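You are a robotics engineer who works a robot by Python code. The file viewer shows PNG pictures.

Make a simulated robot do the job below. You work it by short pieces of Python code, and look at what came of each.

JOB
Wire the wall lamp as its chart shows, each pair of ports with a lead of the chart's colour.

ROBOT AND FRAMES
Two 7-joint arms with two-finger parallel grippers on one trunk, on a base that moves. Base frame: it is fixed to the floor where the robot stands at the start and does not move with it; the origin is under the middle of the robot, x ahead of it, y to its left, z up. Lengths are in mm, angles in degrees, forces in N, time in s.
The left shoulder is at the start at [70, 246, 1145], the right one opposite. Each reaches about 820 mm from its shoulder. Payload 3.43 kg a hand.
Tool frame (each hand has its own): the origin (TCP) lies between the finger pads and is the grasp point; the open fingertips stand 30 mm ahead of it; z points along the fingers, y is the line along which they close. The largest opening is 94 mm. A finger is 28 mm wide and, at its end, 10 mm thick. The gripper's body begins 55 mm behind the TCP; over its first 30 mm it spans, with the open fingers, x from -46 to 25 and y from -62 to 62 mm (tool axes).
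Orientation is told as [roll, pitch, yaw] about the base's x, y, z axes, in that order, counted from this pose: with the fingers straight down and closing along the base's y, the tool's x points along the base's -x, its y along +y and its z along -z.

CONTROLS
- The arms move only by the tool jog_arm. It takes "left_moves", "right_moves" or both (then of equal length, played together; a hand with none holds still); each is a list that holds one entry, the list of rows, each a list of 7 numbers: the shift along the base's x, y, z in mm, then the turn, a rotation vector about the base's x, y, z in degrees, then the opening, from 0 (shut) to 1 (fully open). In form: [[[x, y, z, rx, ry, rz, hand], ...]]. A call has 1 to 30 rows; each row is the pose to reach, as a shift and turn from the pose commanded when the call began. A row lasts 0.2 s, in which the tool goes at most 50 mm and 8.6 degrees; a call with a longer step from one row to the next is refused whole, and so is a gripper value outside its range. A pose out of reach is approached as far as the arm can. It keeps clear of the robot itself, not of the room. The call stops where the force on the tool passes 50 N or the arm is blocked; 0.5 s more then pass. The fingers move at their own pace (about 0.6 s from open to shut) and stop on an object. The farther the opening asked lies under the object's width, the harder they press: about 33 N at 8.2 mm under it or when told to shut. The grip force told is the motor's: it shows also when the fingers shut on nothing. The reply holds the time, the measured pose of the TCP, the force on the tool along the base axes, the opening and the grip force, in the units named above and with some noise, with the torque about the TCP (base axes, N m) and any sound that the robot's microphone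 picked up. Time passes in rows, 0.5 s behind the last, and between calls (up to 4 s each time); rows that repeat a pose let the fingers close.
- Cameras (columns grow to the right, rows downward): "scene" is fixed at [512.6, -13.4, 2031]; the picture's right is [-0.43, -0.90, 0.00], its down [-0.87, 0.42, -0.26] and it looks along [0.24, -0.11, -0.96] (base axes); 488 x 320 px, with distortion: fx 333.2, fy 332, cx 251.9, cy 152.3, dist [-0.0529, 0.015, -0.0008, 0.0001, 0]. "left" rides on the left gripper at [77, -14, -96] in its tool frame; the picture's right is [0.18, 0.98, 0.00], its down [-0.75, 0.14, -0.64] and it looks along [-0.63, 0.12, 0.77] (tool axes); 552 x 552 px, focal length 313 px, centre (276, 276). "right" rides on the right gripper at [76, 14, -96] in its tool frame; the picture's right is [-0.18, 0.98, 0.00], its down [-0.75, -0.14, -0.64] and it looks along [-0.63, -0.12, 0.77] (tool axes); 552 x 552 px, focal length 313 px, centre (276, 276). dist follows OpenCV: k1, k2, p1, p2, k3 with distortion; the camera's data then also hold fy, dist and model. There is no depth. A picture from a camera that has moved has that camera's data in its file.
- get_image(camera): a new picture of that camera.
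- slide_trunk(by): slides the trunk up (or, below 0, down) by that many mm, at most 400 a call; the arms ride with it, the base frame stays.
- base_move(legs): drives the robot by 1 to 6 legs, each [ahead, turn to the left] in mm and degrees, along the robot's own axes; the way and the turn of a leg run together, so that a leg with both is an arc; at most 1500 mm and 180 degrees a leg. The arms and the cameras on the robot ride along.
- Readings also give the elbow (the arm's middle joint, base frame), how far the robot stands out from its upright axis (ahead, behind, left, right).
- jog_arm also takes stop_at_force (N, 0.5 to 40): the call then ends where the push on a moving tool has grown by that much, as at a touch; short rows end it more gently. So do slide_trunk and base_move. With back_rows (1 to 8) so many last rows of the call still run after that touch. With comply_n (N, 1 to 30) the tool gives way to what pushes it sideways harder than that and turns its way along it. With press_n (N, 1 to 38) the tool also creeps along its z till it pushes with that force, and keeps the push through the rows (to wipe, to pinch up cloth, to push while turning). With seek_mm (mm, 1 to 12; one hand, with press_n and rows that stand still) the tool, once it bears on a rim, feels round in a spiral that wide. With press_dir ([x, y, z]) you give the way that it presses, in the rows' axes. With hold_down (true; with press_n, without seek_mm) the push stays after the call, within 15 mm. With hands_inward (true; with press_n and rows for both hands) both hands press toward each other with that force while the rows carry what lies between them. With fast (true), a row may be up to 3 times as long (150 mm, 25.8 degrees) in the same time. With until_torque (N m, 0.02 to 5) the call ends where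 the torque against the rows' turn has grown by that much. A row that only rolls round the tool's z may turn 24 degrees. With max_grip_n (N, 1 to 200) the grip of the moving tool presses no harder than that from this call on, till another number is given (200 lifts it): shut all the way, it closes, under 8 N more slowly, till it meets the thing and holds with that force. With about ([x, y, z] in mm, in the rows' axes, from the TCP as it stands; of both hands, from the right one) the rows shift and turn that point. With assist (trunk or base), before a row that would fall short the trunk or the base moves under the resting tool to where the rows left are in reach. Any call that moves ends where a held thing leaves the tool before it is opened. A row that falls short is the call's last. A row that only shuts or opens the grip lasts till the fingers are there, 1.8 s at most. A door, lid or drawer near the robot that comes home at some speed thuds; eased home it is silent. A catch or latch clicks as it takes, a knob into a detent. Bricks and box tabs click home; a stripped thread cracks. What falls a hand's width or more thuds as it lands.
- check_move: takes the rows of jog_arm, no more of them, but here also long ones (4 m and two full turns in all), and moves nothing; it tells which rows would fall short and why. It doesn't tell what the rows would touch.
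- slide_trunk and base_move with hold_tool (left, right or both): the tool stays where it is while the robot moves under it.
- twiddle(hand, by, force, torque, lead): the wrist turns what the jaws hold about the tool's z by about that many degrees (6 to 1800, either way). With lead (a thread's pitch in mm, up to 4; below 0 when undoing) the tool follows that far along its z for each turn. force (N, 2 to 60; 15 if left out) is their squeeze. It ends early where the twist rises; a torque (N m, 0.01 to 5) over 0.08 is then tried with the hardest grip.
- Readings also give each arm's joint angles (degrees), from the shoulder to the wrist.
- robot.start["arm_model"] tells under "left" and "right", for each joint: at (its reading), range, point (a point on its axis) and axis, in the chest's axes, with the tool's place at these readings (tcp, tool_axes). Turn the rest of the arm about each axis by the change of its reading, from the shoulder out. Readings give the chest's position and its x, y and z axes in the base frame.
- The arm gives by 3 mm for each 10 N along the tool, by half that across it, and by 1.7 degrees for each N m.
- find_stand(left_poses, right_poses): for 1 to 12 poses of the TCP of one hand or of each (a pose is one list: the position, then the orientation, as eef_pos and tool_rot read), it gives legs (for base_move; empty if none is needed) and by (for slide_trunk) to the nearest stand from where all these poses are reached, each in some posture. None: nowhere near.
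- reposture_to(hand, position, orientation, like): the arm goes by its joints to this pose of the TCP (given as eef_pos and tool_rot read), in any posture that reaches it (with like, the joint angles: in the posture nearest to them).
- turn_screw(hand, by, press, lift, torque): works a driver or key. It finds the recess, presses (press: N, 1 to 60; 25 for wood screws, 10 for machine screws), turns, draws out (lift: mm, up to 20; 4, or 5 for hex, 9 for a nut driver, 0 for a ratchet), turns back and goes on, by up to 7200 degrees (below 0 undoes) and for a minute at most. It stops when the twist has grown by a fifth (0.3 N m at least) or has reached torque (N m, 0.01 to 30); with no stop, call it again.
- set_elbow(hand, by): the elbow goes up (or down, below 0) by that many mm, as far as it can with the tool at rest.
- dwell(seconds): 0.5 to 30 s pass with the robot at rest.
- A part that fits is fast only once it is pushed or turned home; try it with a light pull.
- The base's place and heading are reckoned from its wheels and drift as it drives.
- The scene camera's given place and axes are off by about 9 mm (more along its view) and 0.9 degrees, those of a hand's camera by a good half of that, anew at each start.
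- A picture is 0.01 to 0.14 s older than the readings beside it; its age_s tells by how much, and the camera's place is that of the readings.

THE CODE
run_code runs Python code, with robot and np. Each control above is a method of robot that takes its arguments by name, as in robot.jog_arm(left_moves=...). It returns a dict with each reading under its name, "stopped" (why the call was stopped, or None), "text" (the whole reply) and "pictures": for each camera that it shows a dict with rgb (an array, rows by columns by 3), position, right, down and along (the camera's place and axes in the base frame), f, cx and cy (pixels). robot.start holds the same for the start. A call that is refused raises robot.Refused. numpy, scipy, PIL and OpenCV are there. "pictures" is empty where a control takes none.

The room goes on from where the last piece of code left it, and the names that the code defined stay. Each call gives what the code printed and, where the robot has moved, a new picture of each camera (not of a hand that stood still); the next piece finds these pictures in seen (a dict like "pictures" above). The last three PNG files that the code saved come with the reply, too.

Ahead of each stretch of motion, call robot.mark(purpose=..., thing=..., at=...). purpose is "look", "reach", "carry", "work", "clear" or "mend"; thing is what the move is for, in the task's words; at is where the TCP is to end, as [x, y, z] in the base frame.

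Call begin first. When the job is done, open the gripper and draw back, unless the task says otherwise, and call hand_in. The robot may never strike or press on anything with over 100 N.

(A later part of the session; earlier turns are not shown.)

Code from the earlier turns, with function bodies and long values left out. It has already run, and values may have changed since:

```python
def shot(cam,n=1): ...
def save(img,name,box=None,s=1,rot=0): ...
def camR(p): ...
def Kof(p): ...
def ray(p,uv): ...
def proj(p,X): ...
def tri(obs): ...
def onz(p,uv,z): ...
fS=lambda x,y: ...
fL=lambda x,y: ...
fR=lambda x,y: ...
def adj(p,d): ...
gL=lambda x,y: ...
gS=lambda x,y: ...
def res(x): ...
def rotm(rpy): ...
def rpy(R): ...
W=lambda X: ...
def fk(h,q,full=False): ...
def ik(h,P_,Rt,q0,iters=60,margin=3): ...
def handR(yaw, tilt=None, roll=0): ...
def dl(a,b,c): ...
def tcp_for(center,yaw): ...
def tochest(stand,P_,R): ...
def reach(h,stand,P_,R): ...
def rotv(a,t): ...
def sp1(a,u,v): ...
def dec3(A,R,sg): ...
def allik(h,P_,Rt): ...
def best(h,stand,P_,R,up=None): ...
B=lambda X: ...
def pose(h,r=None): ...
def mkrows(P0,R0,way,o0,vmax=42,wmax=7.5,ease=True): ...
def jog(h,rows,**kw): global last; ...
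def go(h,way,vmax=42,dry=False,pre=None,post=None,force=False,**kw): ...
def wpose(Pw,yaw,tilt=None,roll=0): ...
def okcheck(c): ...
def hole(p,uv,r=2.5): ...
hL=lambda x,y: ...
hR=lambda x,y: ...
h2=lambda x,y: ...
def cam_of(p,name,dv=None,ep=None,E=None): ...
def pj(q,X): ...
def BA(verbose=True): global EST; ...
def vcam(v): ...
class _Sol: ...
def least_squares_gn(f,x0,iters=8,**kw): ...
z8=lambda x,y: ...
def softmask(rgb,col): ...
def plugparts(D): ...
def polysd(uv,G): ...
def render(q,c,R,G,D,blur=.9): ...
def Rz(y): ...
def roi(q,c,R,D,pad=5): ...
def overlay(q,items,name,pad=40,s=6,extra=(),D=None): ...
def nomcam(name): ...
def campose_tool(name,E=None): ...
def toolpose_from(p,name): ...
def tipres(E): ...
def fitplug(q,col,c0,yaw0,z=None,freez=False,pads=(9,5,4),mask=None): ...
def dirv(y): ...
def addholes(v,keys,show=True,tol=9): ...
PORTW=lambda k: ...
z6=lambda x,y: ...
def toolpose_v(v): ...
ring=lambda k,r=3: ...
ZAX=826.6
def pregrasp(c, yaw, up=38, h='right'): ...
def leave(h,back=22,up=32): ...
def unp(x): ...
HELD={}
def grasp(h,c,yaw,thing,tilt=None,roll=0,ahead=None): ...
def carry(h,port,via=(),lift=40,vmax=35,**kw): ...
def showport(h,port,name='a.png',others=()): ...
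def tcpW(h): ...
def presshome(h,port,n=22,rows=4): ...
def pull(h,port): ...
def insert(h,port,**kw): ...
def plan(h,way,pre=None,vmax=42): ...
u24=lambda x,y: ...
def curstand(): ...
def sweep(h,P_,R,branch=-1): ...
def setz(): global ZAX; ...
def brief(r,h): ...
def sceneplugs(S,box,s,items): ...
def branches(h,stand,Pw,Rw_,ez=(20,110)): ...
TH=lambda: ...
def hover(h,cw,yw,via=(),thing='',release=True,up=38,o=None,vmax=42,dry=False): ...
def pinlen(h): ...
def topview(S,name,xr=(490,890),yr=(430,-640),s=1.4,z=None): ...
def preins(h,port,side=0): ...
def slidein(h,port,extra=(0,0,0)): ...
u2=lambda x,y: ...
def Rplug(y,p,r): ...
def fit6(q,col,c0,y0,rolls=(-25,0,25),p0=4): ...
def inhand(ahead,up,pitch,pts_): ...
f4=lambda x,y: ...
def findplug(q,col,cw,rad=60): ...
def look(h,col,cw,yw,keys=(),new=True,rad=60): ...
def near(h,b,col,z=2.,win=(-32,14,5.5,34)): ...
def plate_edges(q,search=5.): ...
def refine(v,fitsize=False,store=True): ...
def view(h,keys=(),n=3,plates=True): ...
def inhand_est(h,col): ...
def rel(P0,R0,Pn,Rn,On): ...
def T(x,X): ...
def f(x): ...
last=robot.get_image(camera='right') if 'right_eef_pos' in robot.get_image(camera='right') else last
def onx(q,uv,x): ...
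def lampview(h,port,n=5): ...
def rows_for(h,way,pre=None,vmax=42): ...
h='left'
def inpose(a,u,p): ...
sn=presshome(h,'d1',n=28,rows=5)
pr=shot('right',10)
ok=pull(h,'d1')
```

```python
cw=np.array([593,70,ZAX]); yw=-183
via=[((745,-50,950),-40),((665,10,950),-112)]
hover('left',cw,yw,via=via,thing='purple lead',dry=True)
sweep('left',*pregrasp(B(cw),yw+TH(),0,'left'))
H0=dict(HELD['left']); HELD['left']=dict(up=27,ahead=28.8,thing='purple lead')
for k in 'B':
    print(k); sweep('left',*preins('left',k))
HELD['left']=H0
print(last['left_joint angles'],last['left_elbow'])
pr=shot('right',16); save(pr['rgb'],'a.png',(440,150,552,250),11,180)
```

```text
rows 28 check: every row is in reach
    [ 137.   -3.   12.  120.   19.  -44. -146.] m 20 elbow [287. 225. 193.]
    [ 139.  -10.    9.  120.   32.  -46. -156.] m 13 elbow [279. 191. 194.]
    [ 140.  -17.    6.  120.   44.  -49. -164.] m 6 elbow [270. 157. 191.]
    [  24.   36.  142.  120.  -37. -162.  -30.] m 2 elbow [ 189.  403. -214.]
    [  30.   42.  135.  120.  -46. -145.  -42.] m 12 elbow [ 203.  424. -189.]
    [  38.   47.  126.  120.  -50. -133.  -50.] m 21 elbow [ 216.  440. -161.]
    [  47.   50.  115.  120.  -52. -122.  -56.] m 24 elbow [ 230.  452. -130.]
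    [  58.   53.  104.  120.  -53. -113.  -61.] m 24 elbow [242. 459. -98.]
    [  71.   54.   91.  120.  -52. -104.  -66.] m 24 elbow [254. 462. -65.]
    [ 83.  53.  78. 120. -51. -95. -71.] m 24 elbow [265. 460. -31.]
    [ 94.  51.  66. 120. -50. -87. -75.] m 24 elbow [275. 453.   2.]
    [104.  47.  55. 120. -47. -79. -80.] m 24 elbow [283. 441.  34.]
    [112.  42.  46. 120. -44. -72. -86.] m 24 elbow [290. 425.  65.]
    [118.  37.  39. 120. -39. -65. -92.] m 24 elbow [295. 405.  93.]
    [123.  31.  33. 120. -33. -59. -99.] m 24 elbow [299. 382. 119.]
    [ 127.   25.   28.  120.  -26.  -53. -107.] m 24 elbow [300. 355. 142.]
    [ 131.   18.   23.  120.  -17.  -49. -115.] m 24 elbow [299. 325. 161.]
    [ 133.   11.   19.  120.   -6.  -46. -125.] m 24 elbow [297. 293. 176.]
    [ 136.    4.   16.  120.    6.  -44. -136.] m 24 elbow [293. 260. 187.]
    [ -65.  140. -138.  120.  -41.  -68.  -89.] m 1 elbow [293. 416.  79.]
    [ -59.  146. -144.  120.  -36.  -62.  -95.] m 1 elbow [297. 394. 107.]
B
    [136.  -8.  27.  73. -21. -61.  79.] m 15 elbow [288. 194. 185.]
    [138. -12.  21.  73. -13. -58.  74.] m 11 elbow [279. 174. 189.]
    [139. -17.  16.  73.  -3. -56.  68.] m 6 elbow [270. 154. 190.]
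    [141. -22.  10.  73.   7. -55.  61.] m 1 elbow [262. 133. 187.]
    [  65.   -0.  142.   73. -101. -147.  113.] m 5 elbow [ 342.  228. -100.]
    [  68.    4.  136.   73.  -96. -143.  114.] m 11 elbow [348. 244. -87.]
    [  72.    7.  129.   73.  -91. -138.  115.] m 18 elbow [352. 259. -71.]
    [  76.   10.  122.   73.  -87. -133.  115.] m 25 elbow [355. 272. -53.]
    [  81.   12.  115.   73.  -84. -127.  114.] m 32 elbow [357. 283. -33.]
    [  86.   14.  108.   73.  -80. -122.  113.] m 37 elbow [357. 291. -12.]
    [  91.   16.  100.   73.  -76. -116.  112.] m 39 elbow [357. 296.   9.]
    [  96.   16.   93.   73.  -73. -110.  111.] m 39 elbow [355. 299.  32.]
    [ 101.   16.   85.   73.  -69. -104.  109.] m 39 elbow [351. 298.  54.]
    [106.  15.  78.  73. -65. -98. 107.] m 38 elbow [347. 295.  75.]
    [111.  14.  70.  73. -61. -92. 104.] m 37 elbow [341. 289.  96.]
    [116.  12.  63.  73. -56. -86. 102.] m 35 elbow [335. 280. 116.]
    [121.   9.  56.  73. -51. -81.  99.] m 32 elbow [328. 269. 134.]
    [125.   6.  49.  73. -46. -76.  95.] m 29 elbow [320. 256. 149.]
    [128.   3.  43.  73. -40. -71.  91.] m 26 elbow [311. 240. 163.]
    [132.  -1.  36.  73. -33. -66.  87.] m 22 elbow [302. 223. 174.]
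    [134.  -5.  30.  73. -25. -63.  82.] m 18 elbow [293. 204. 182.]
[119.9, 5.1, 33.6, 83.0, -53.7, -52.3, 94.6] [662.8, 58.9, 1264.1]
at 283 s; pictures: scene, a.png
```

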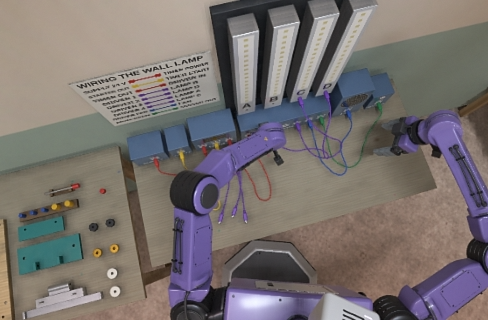

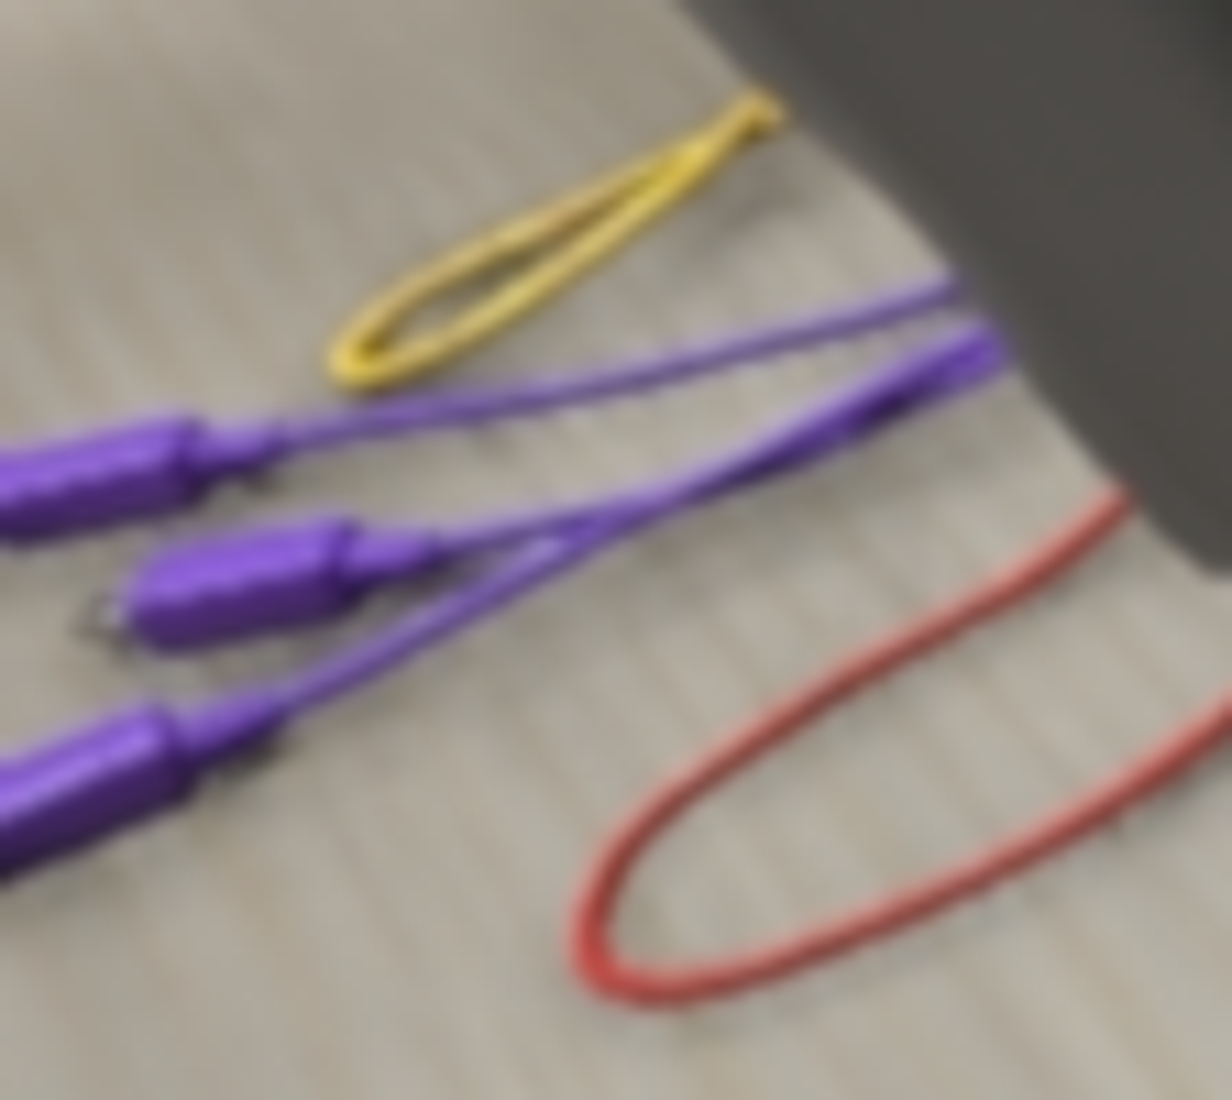

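```python
r=hover('left',cw,yw,via=via,thing='purple lead',o=0.25)
b=look('left','purple',cw,yw,rad=35)
topview(shot('scene',10),'c.png',xr=(540,880),yr=(300,-140),s=3.2)
```

```text
rows 28 check: every row is in reach
  t 289.3  | W [605.8  67.1 891. ] F [-0.5 -0.3 -0.3] open 23.9 grip 0.1 q [106.  50.  59. 123. -43. -85. -77.]
  few plate edges 0
  view v53 TCP W [607.1  67.4 891.2] rpy [  0.  -22.7 167.1]
  plug W [591.7  70.9 826.1] yaw -186.6 rms 0.076
at 289 s; pictures: scene, left, a.png, b.png, c.png
```

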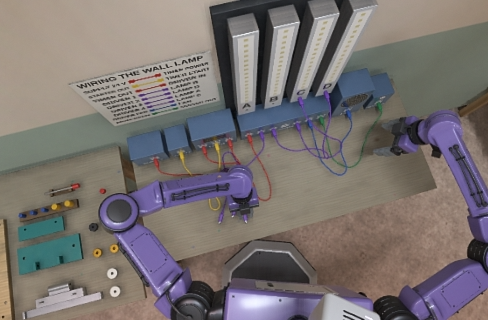

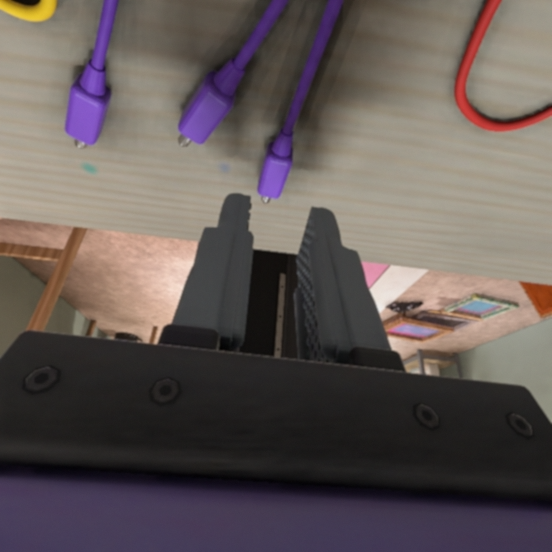

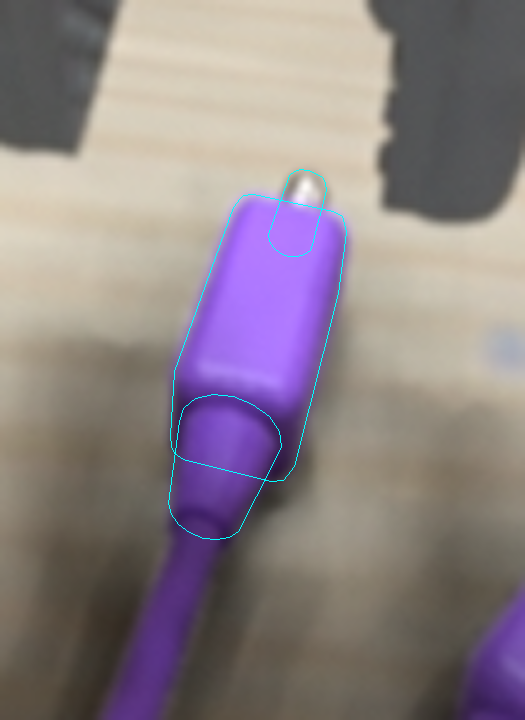

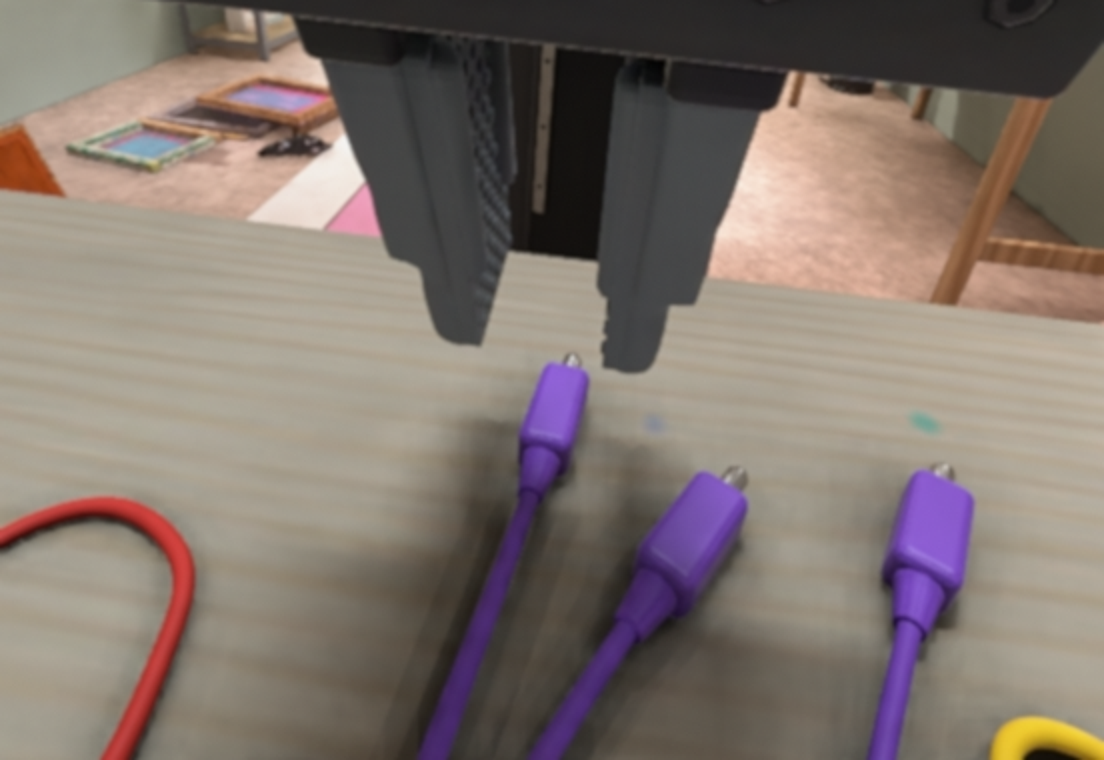

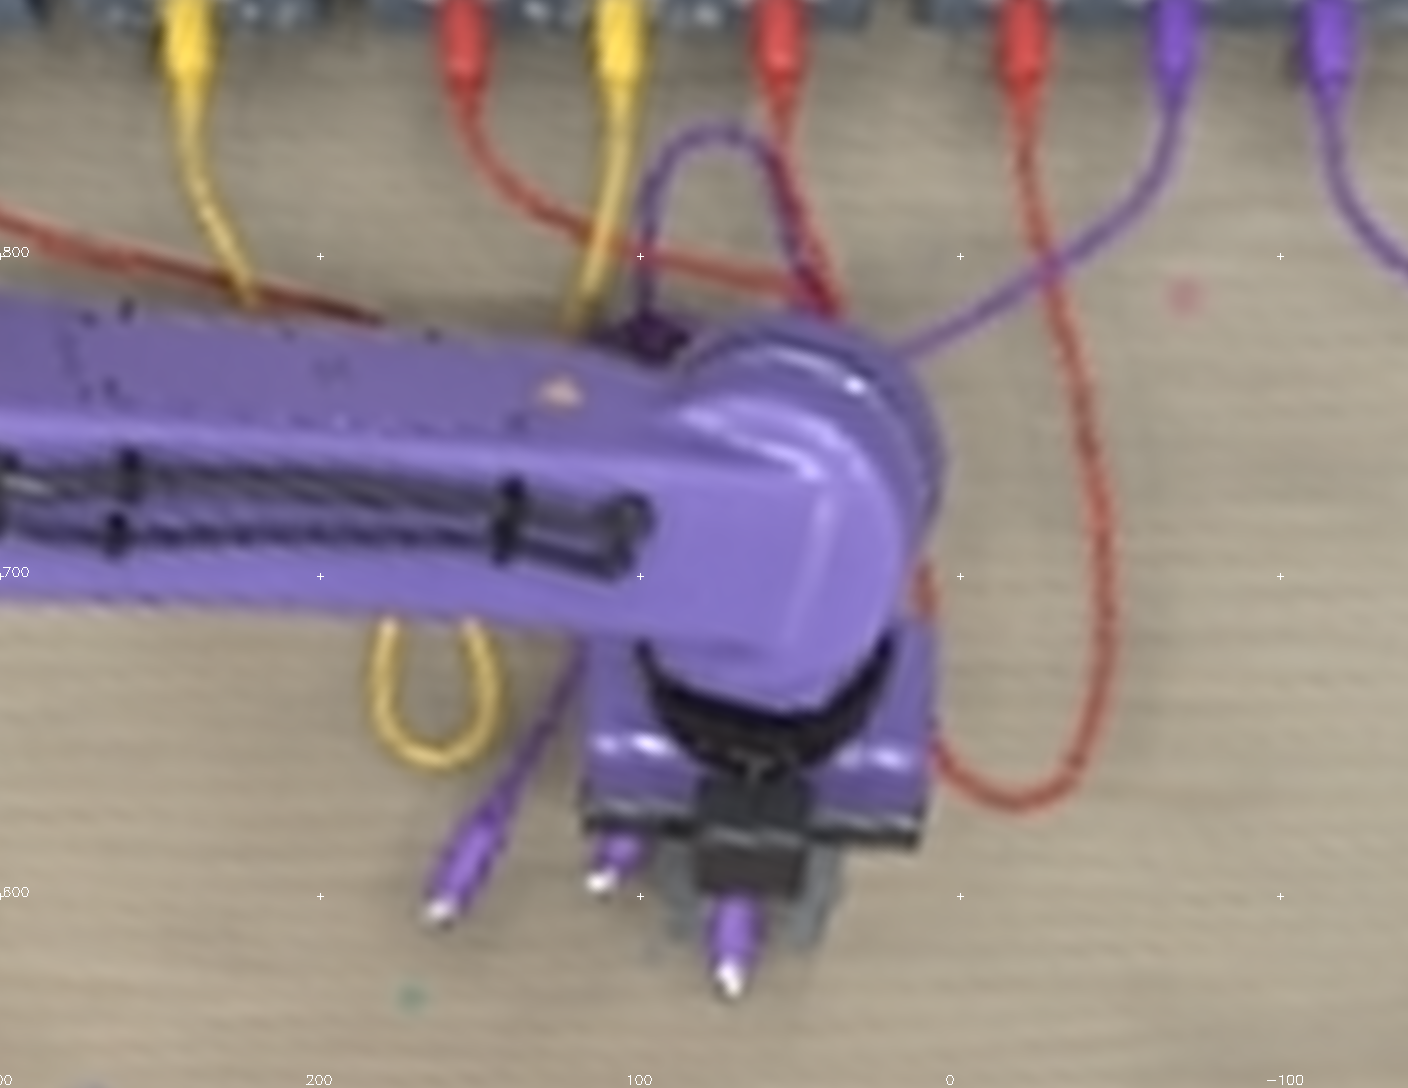

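```python
h='left'
if grasp(h,b[0],b[1],'purple lead'):
    P0,R0=pose(h); robot.mark(purpose='carry',thing='purple lead to LAMP B',at=preins(h,'B')[0].tolist())
    r=go(h,[(P0+[0,0,36]+R0[:,2]*[-4,-4,0],R0,0),(*wpose((630,-35,915),-135),0),(*wpose((705,-125,945),-72),0)],vmax=30)
    v=view(h,plates=False); inhand_est(h,'purple')
    topview(shot('scene',10),'a.png',xr=(540,880),yr=(340,-200),s=2.7); pr=shot('right',8); save(pr['rgb'],'b.png',(300,100,552,320),5,180)
```

```text
descend [  0.1   1.8 -37.9] [ 0.1  0.3 -3.7]
  t 291.1  | W [607.1  68.8 852.6] F [-0.3  0.4  1. ] open 11.7 grip 33.5 q [101.  47.  57. 120. -47. -82. -82.]
  held {'up': np.float64(27.071854375796875), 'ahead': 28.8, 'thing': 'purple lead'} z read 852.7
  rows 18 check: every row is in reach
  t 295.1  | W [ 706.8 -123.8  944.6] F [-0.2  0.7 -0.1] open 11.7 grip 32.6 q [128.  15.  46. 106. -56. -38.  30.]
  view v54 TCP W [ 706.3 -124.6  945.1] rpy [  0.3 -22.8 -82. ]
  front edge row 265.8 model 259.2
at 295 s; pictures: scene, left, a.png, b.png
```

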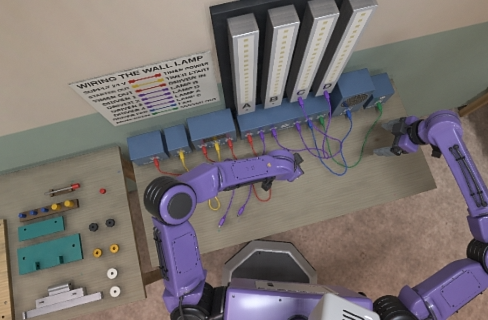

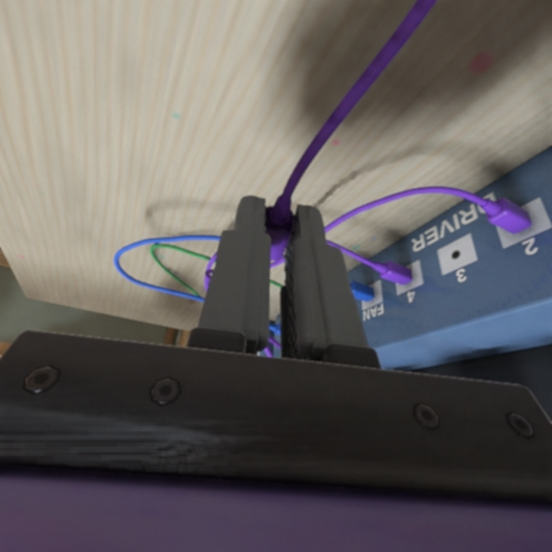

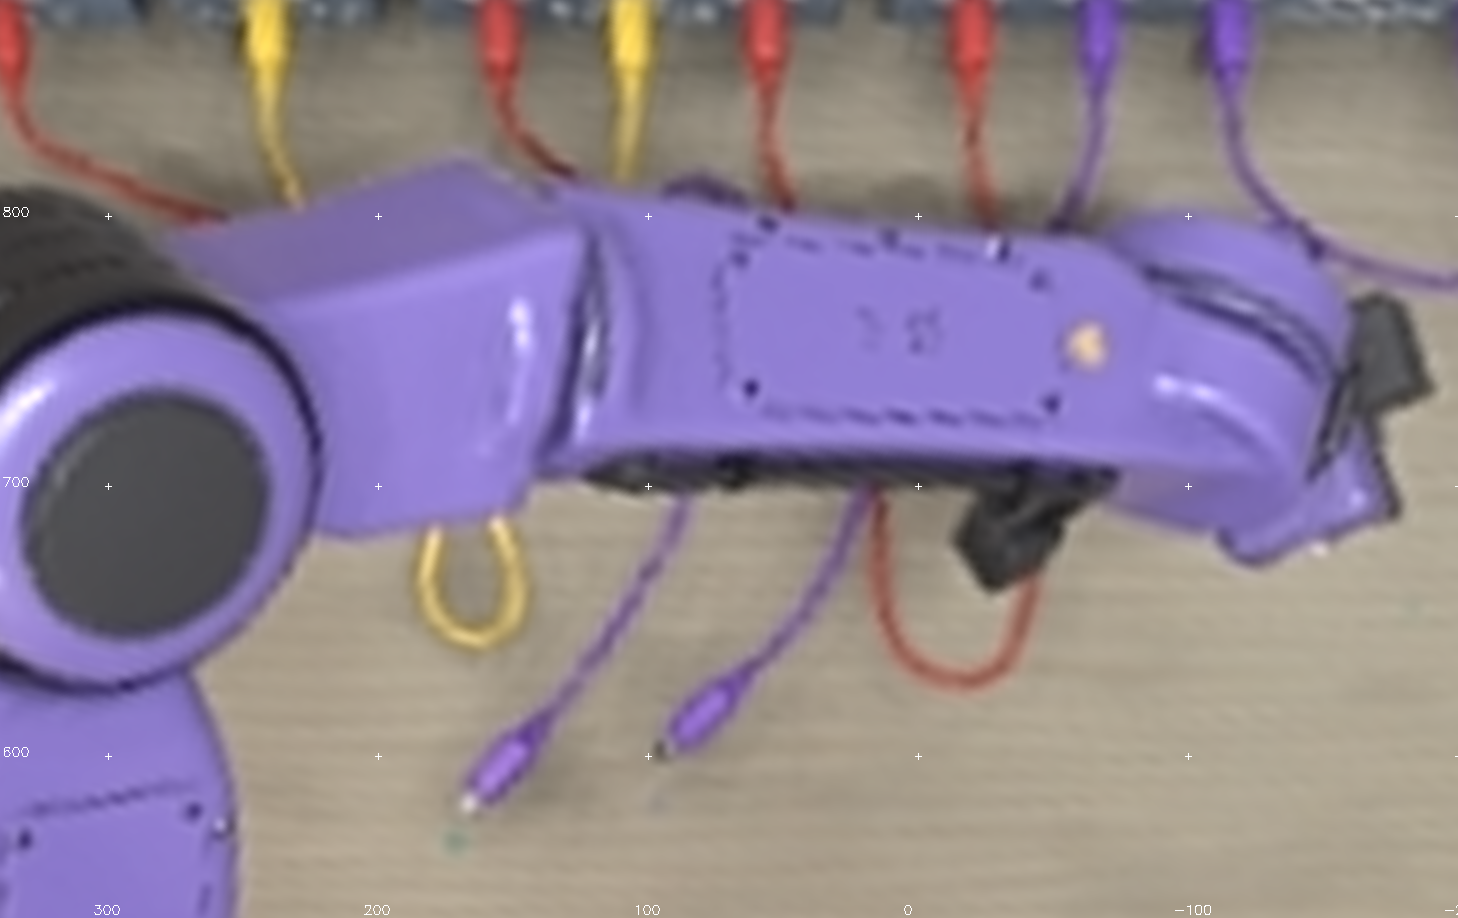

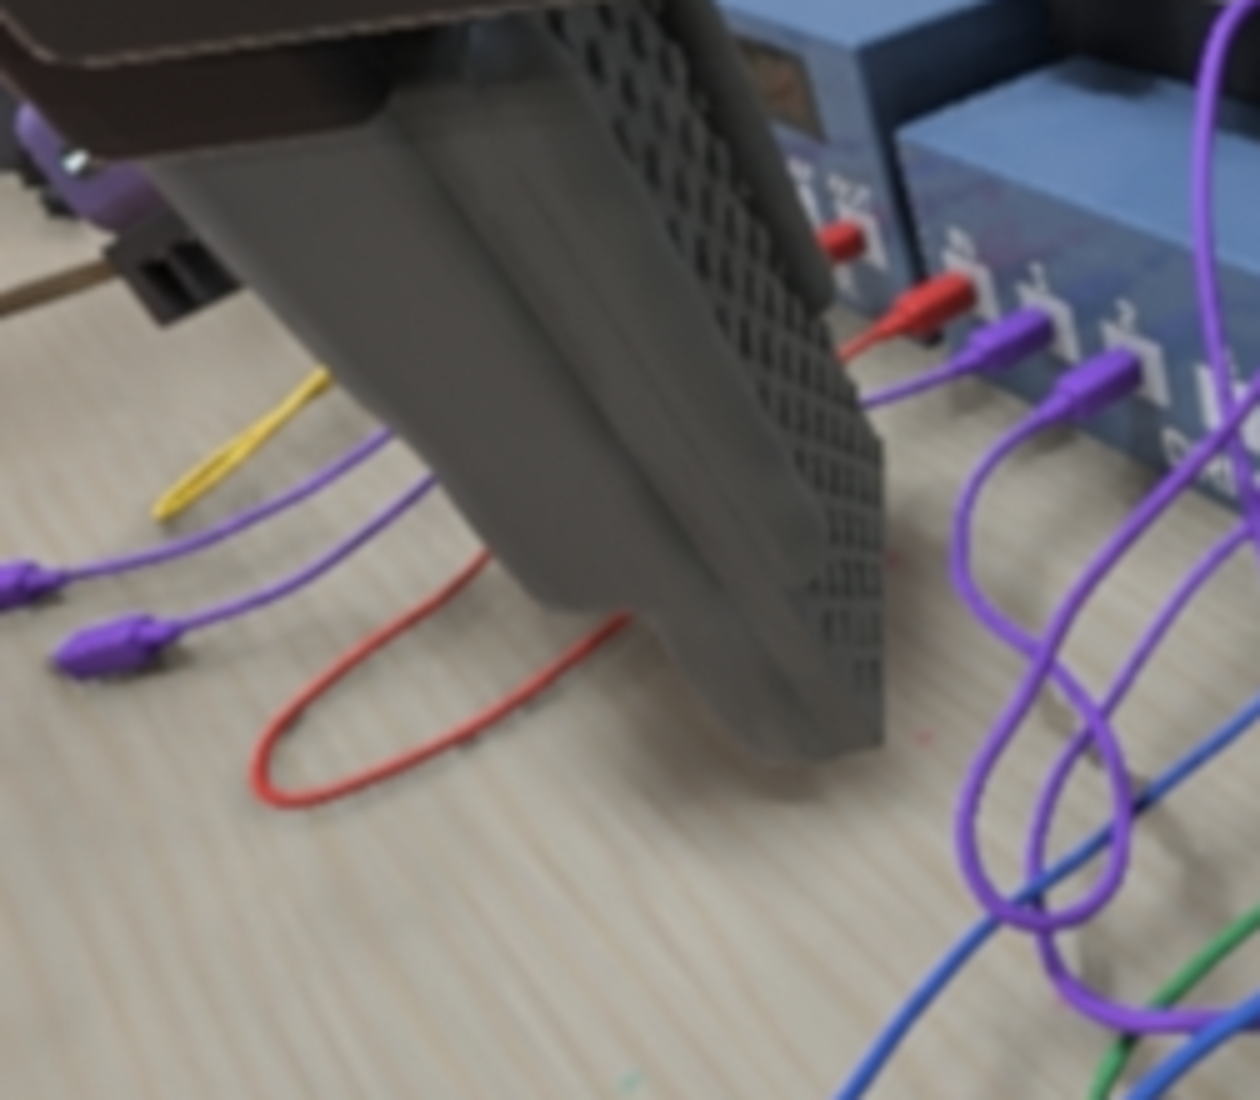

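```python
r=go(h,[(*wpose((752,-124,985),-42),0),(*wpose((800,-116,1024),-10),0)],vmax=24)
v=view(h); inhand_est(h,'purple'); print(W(last['left_contact_force']))
topview(shot('scene',10),'a.png',xr=(540,880),yr=(340,-200),s=2.7); pr=shot('right',8); save(pr['rgb'],'b.png',(280,130,552,350),5,180)
```

```text
rows 10 check: every row is in reach
  t 297.8  | W [ 798.5 -116.  1025.5] F [-0.3  1.3 -0.1] open 11.8 grip 33.0 q [142.  -4.  33.  88. -31. -53.  79.]
  plates: 161 edges, rms px 0.16 TCP W [ 797.4 -115.3 1024.3] change [-0.9  0.3 -1.1] 
  view v55 TCP W [ 797.4 -115.3 1024.3] rpy [ -0.5 -22.9 -19.7]
  front edge row 262.5 model 259.2
[-0.3  1.3 -0.1]
at 298 s; pictures: scene, left, a.png, b.png
```

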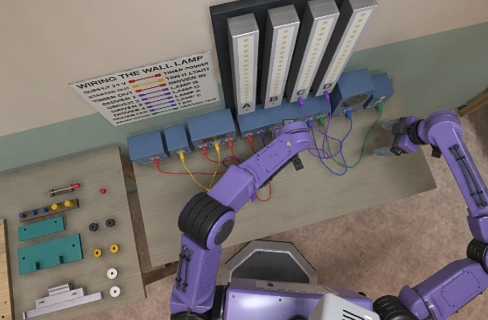

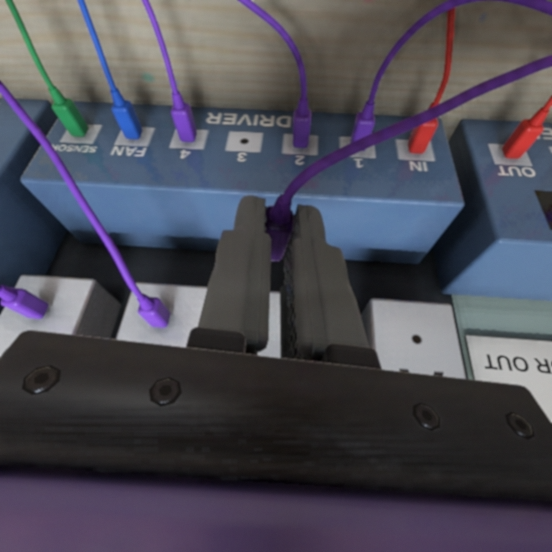

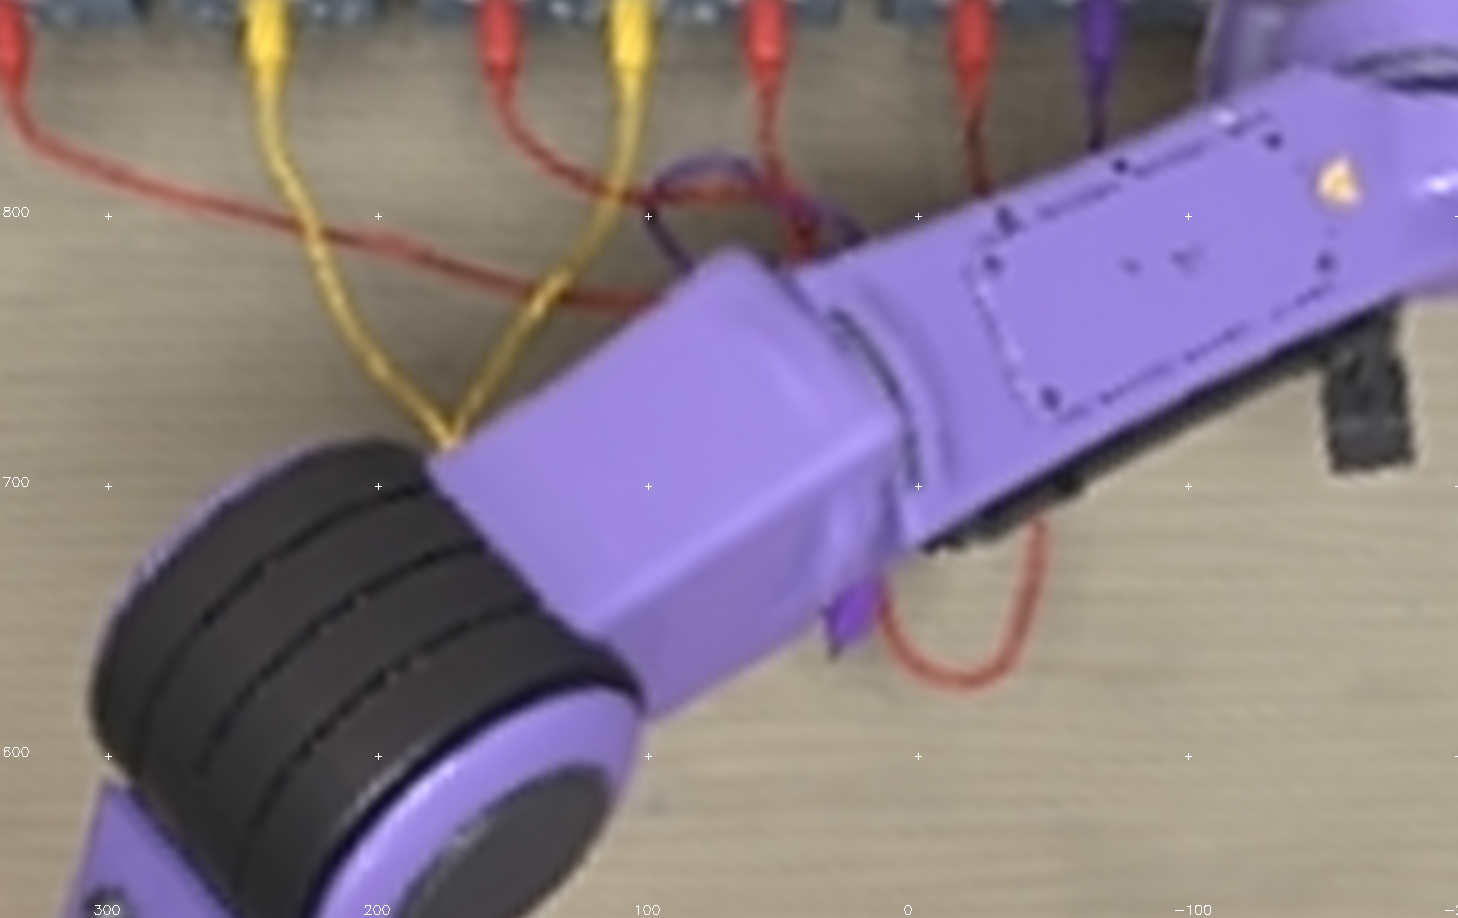

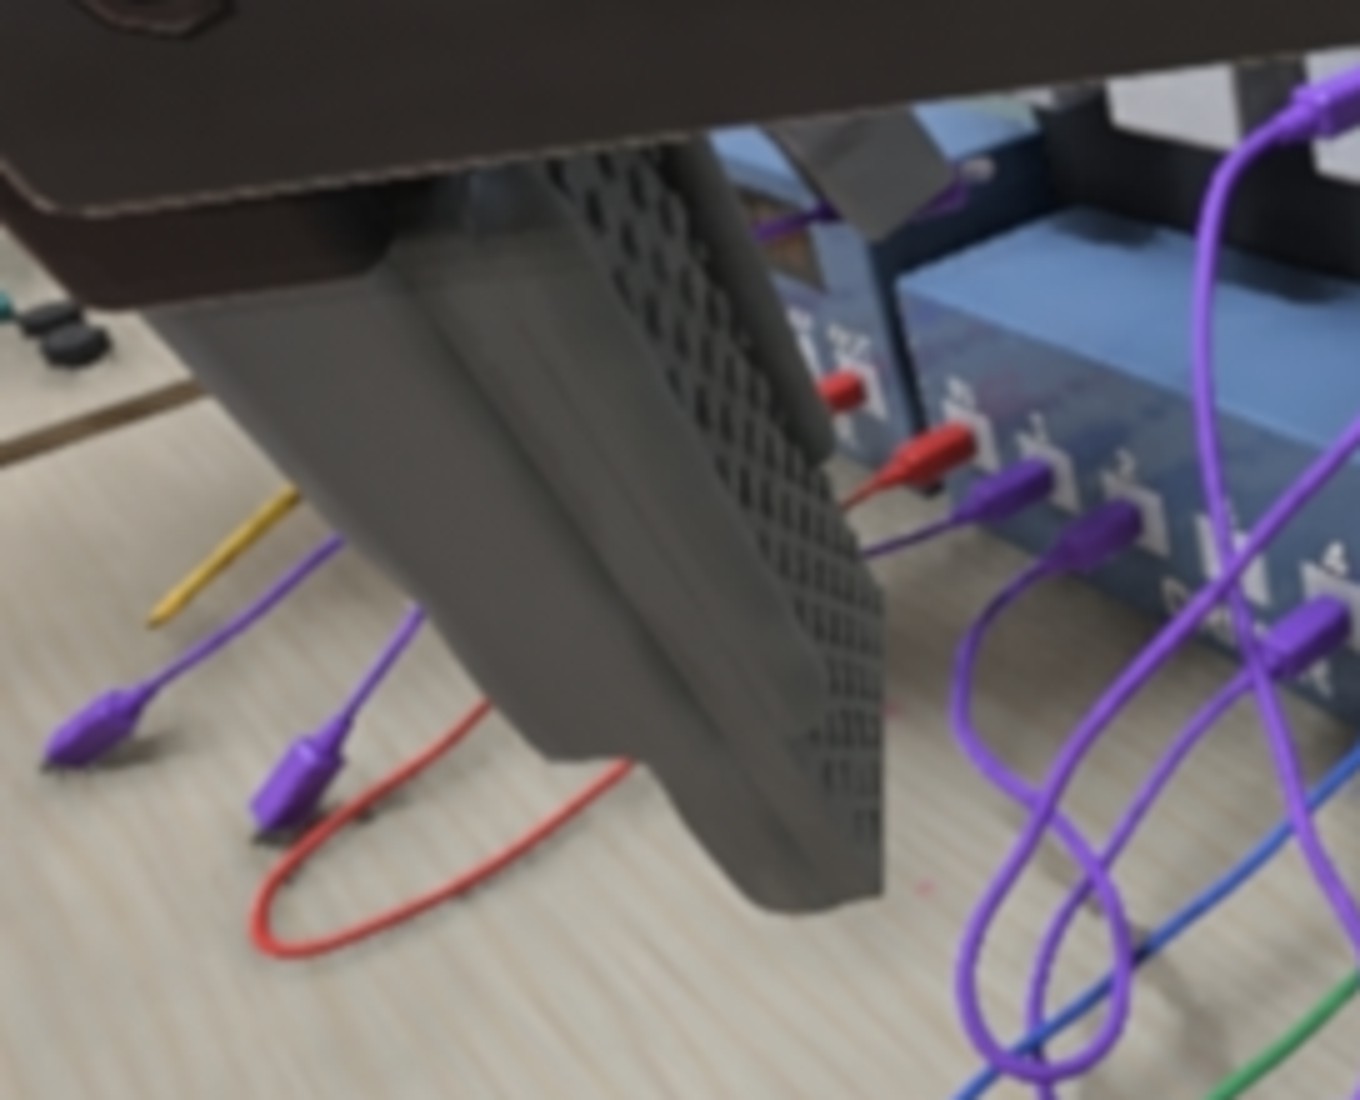

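```python
HELD[h].update(ahead=29.6,up=26.4)
tgt=preins(h,'B',-4); r=go(h,[(*tgt,0)],vmax=12,stop_at_force=4)
v=lampview(h,'B'); showport(h,'B'); inhand_est(h,'purple')
pr=shot('right',8); save(pr['rgb'],'b.png',(280,130,552,350),5,180)
```

```text
rows 6 check: every row is in reach
  t 300.6  | W [ 853.9 -113.6 1034.1] F [-0.5  0.6 -0.4] open 11.7 grip 33.0 q [135.  -6.  30.  73. -25. -62.  82.]
  plates: 39 edges, rms px 0.59 TCP W [ 853.  -113.8 1034.8] change [-1.1  0.   0.3] 
  view v56 TCP W [ 853.  -113.8 1034.8] rpy [  0.  -23.2 -10.1]
   A pred [418.3 299.3] seen [418.5 298.7] diff [ 0.2 -0.6] ring 172.0 used
   d3 pred [228.4  47.3] seen [228.5  46.6] diff [ 0.1 -0.6] ring 141.0 used
  plates: 35 edges, rms px 0.31 TCP W [ 852.9 -114.  1035.1] change [-0.  -0.2  0.3] 
  port - plug shoulder (W): [26.5  4.8  1.6]
  front edge row 259.8 model 261.2
at 301 s; pictures: scene, left, a.png, b.png
```

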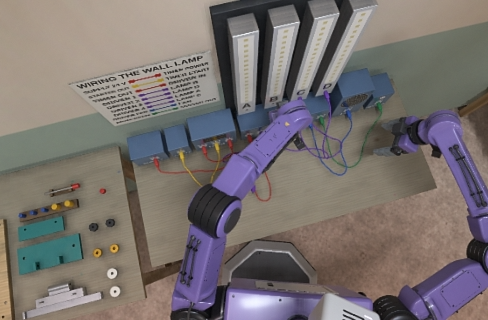

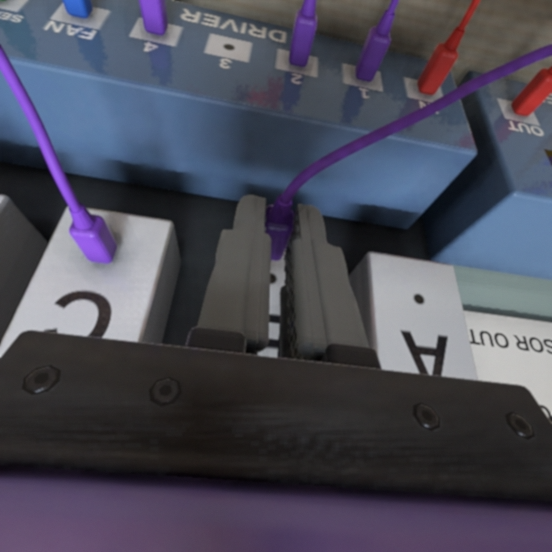

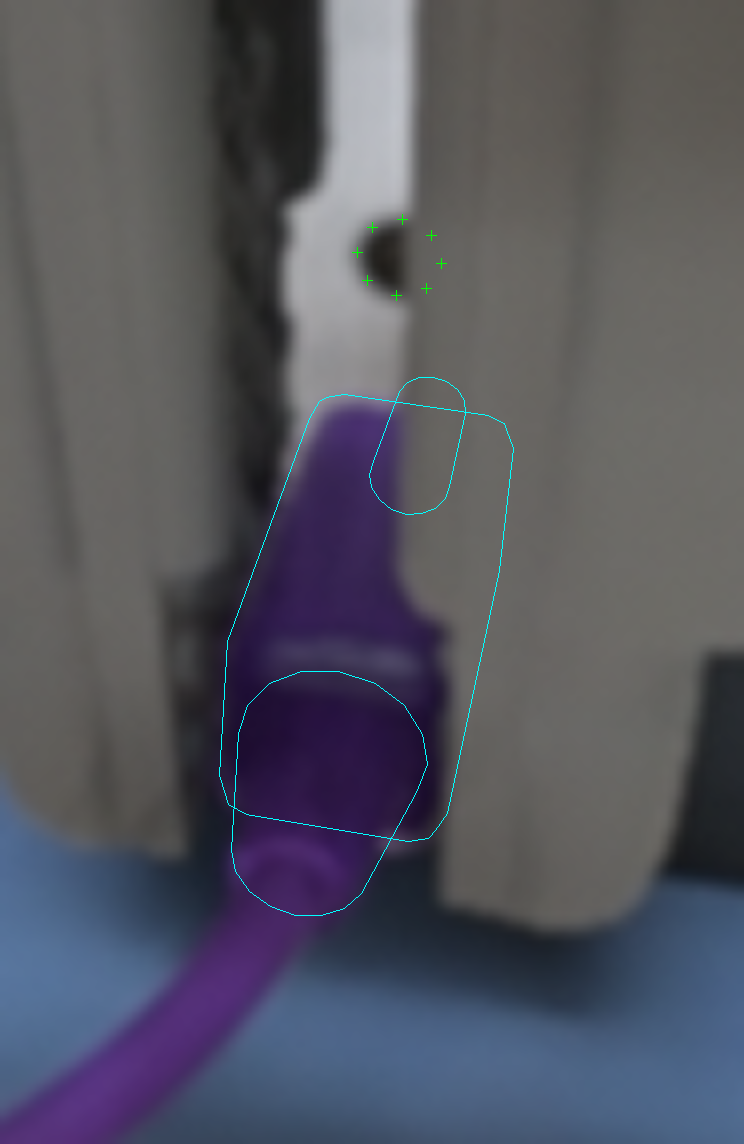

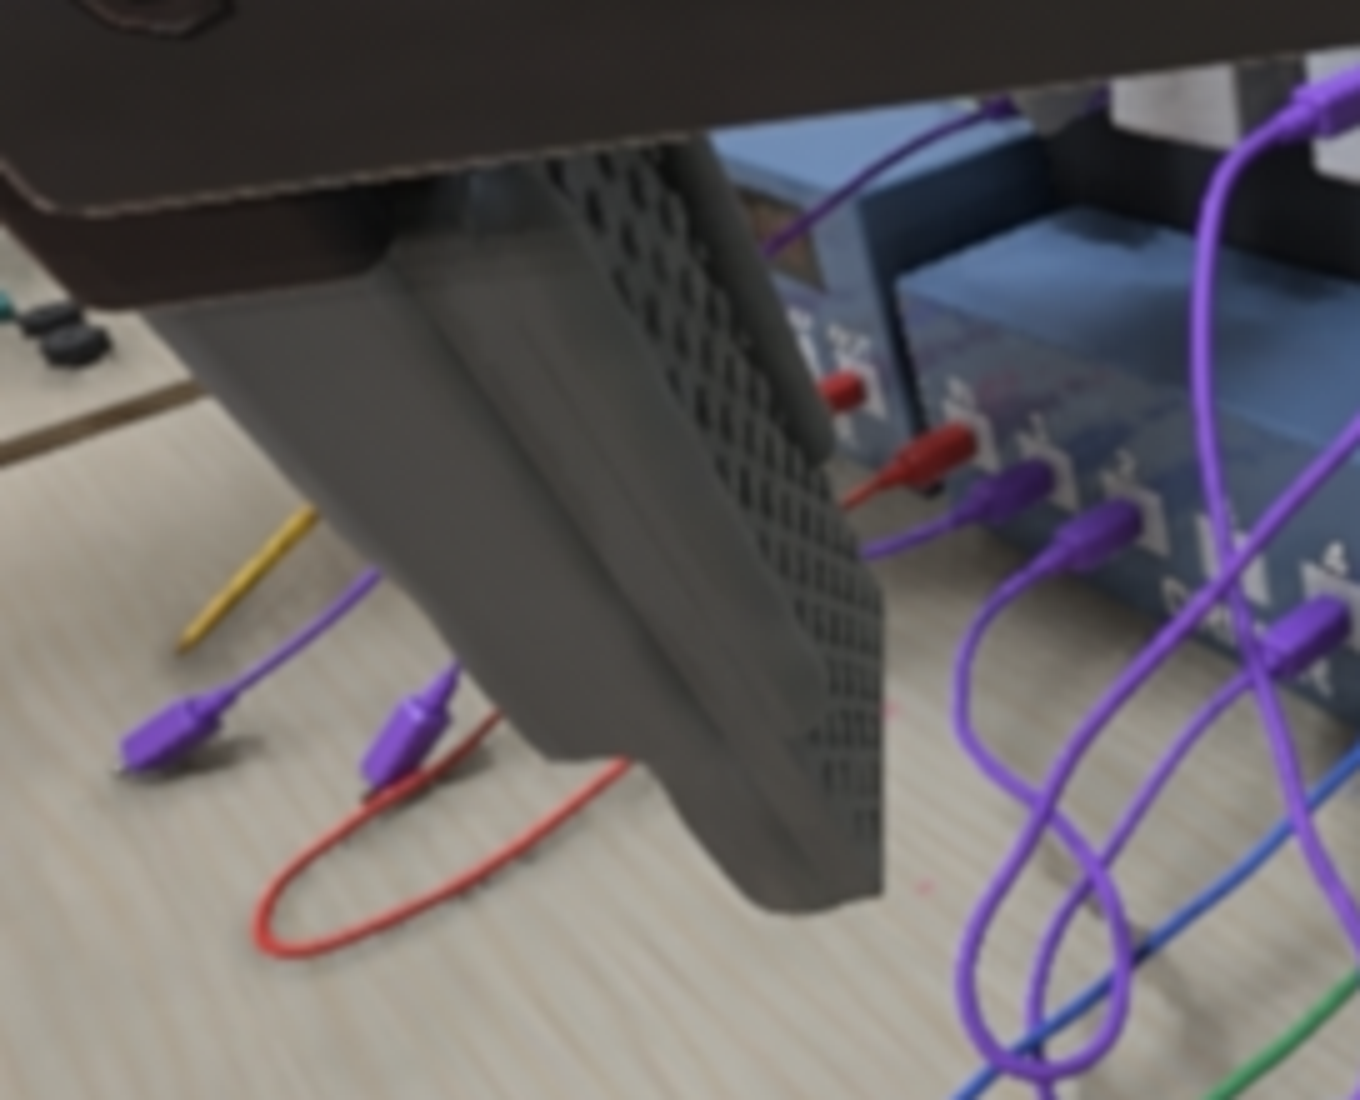

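```python
HELD[h].update(ahead=28.7,up=27.0)
ok=insert(h,'B')
v=view(h,plates=False); showport(h,'B')
topview(shot('scene',10),'b.png',xr=(540,880),yr=(340,-200),s=2.7); pr=shot('right',8); save(pr['rgb'],'c.png',(280,130,552,350),5,180)
```

```text
t 304.2 STOP stopped in row 10 (left hand): the force on the tool changed by as much as was asked; the comma | W [ 876.2 -109.1 1038.1] F [-3.2  2.7 -2.4] open 11.7 grip 33.1 q [131.  -6.  29.  67. -24. -65.  79.]
  from home [-4.5  0.2  0.5]
  t 305.4  | W [ 881.  -109.9 1036.4] F [-10.    3.1  -3.7] open 11.7 grip 32.6 q [130.  -6.  29.  65. -23. -66.  78.]
   > heard: snap
  from home [ 0.9 -0.3 -0.9]
  t 307.5 STOP stopped in row 6 (left hand): the force on the tool changed by as much as was asked; the comman | W [ 880.6 -109.9 1036. ] F [ 1.2  1.9 -3.4] open 11.7 grip 33.0 q [131.  -6.  29.  66. -23. -65.  79.]
  after pull: moved [0.1 0.3 0.4] F [ 1.2  1.9 -3.4]
HOLDS
  view v57 TCP W [ 881.4 -109.6 1036.8] rpy [  0.2 -22.9  -9.8]
  port - plug shoulder (W): [-0.9  0.2  0.6]
at 308 s; pictures: scene, left, a.png, b.png, c.png
```

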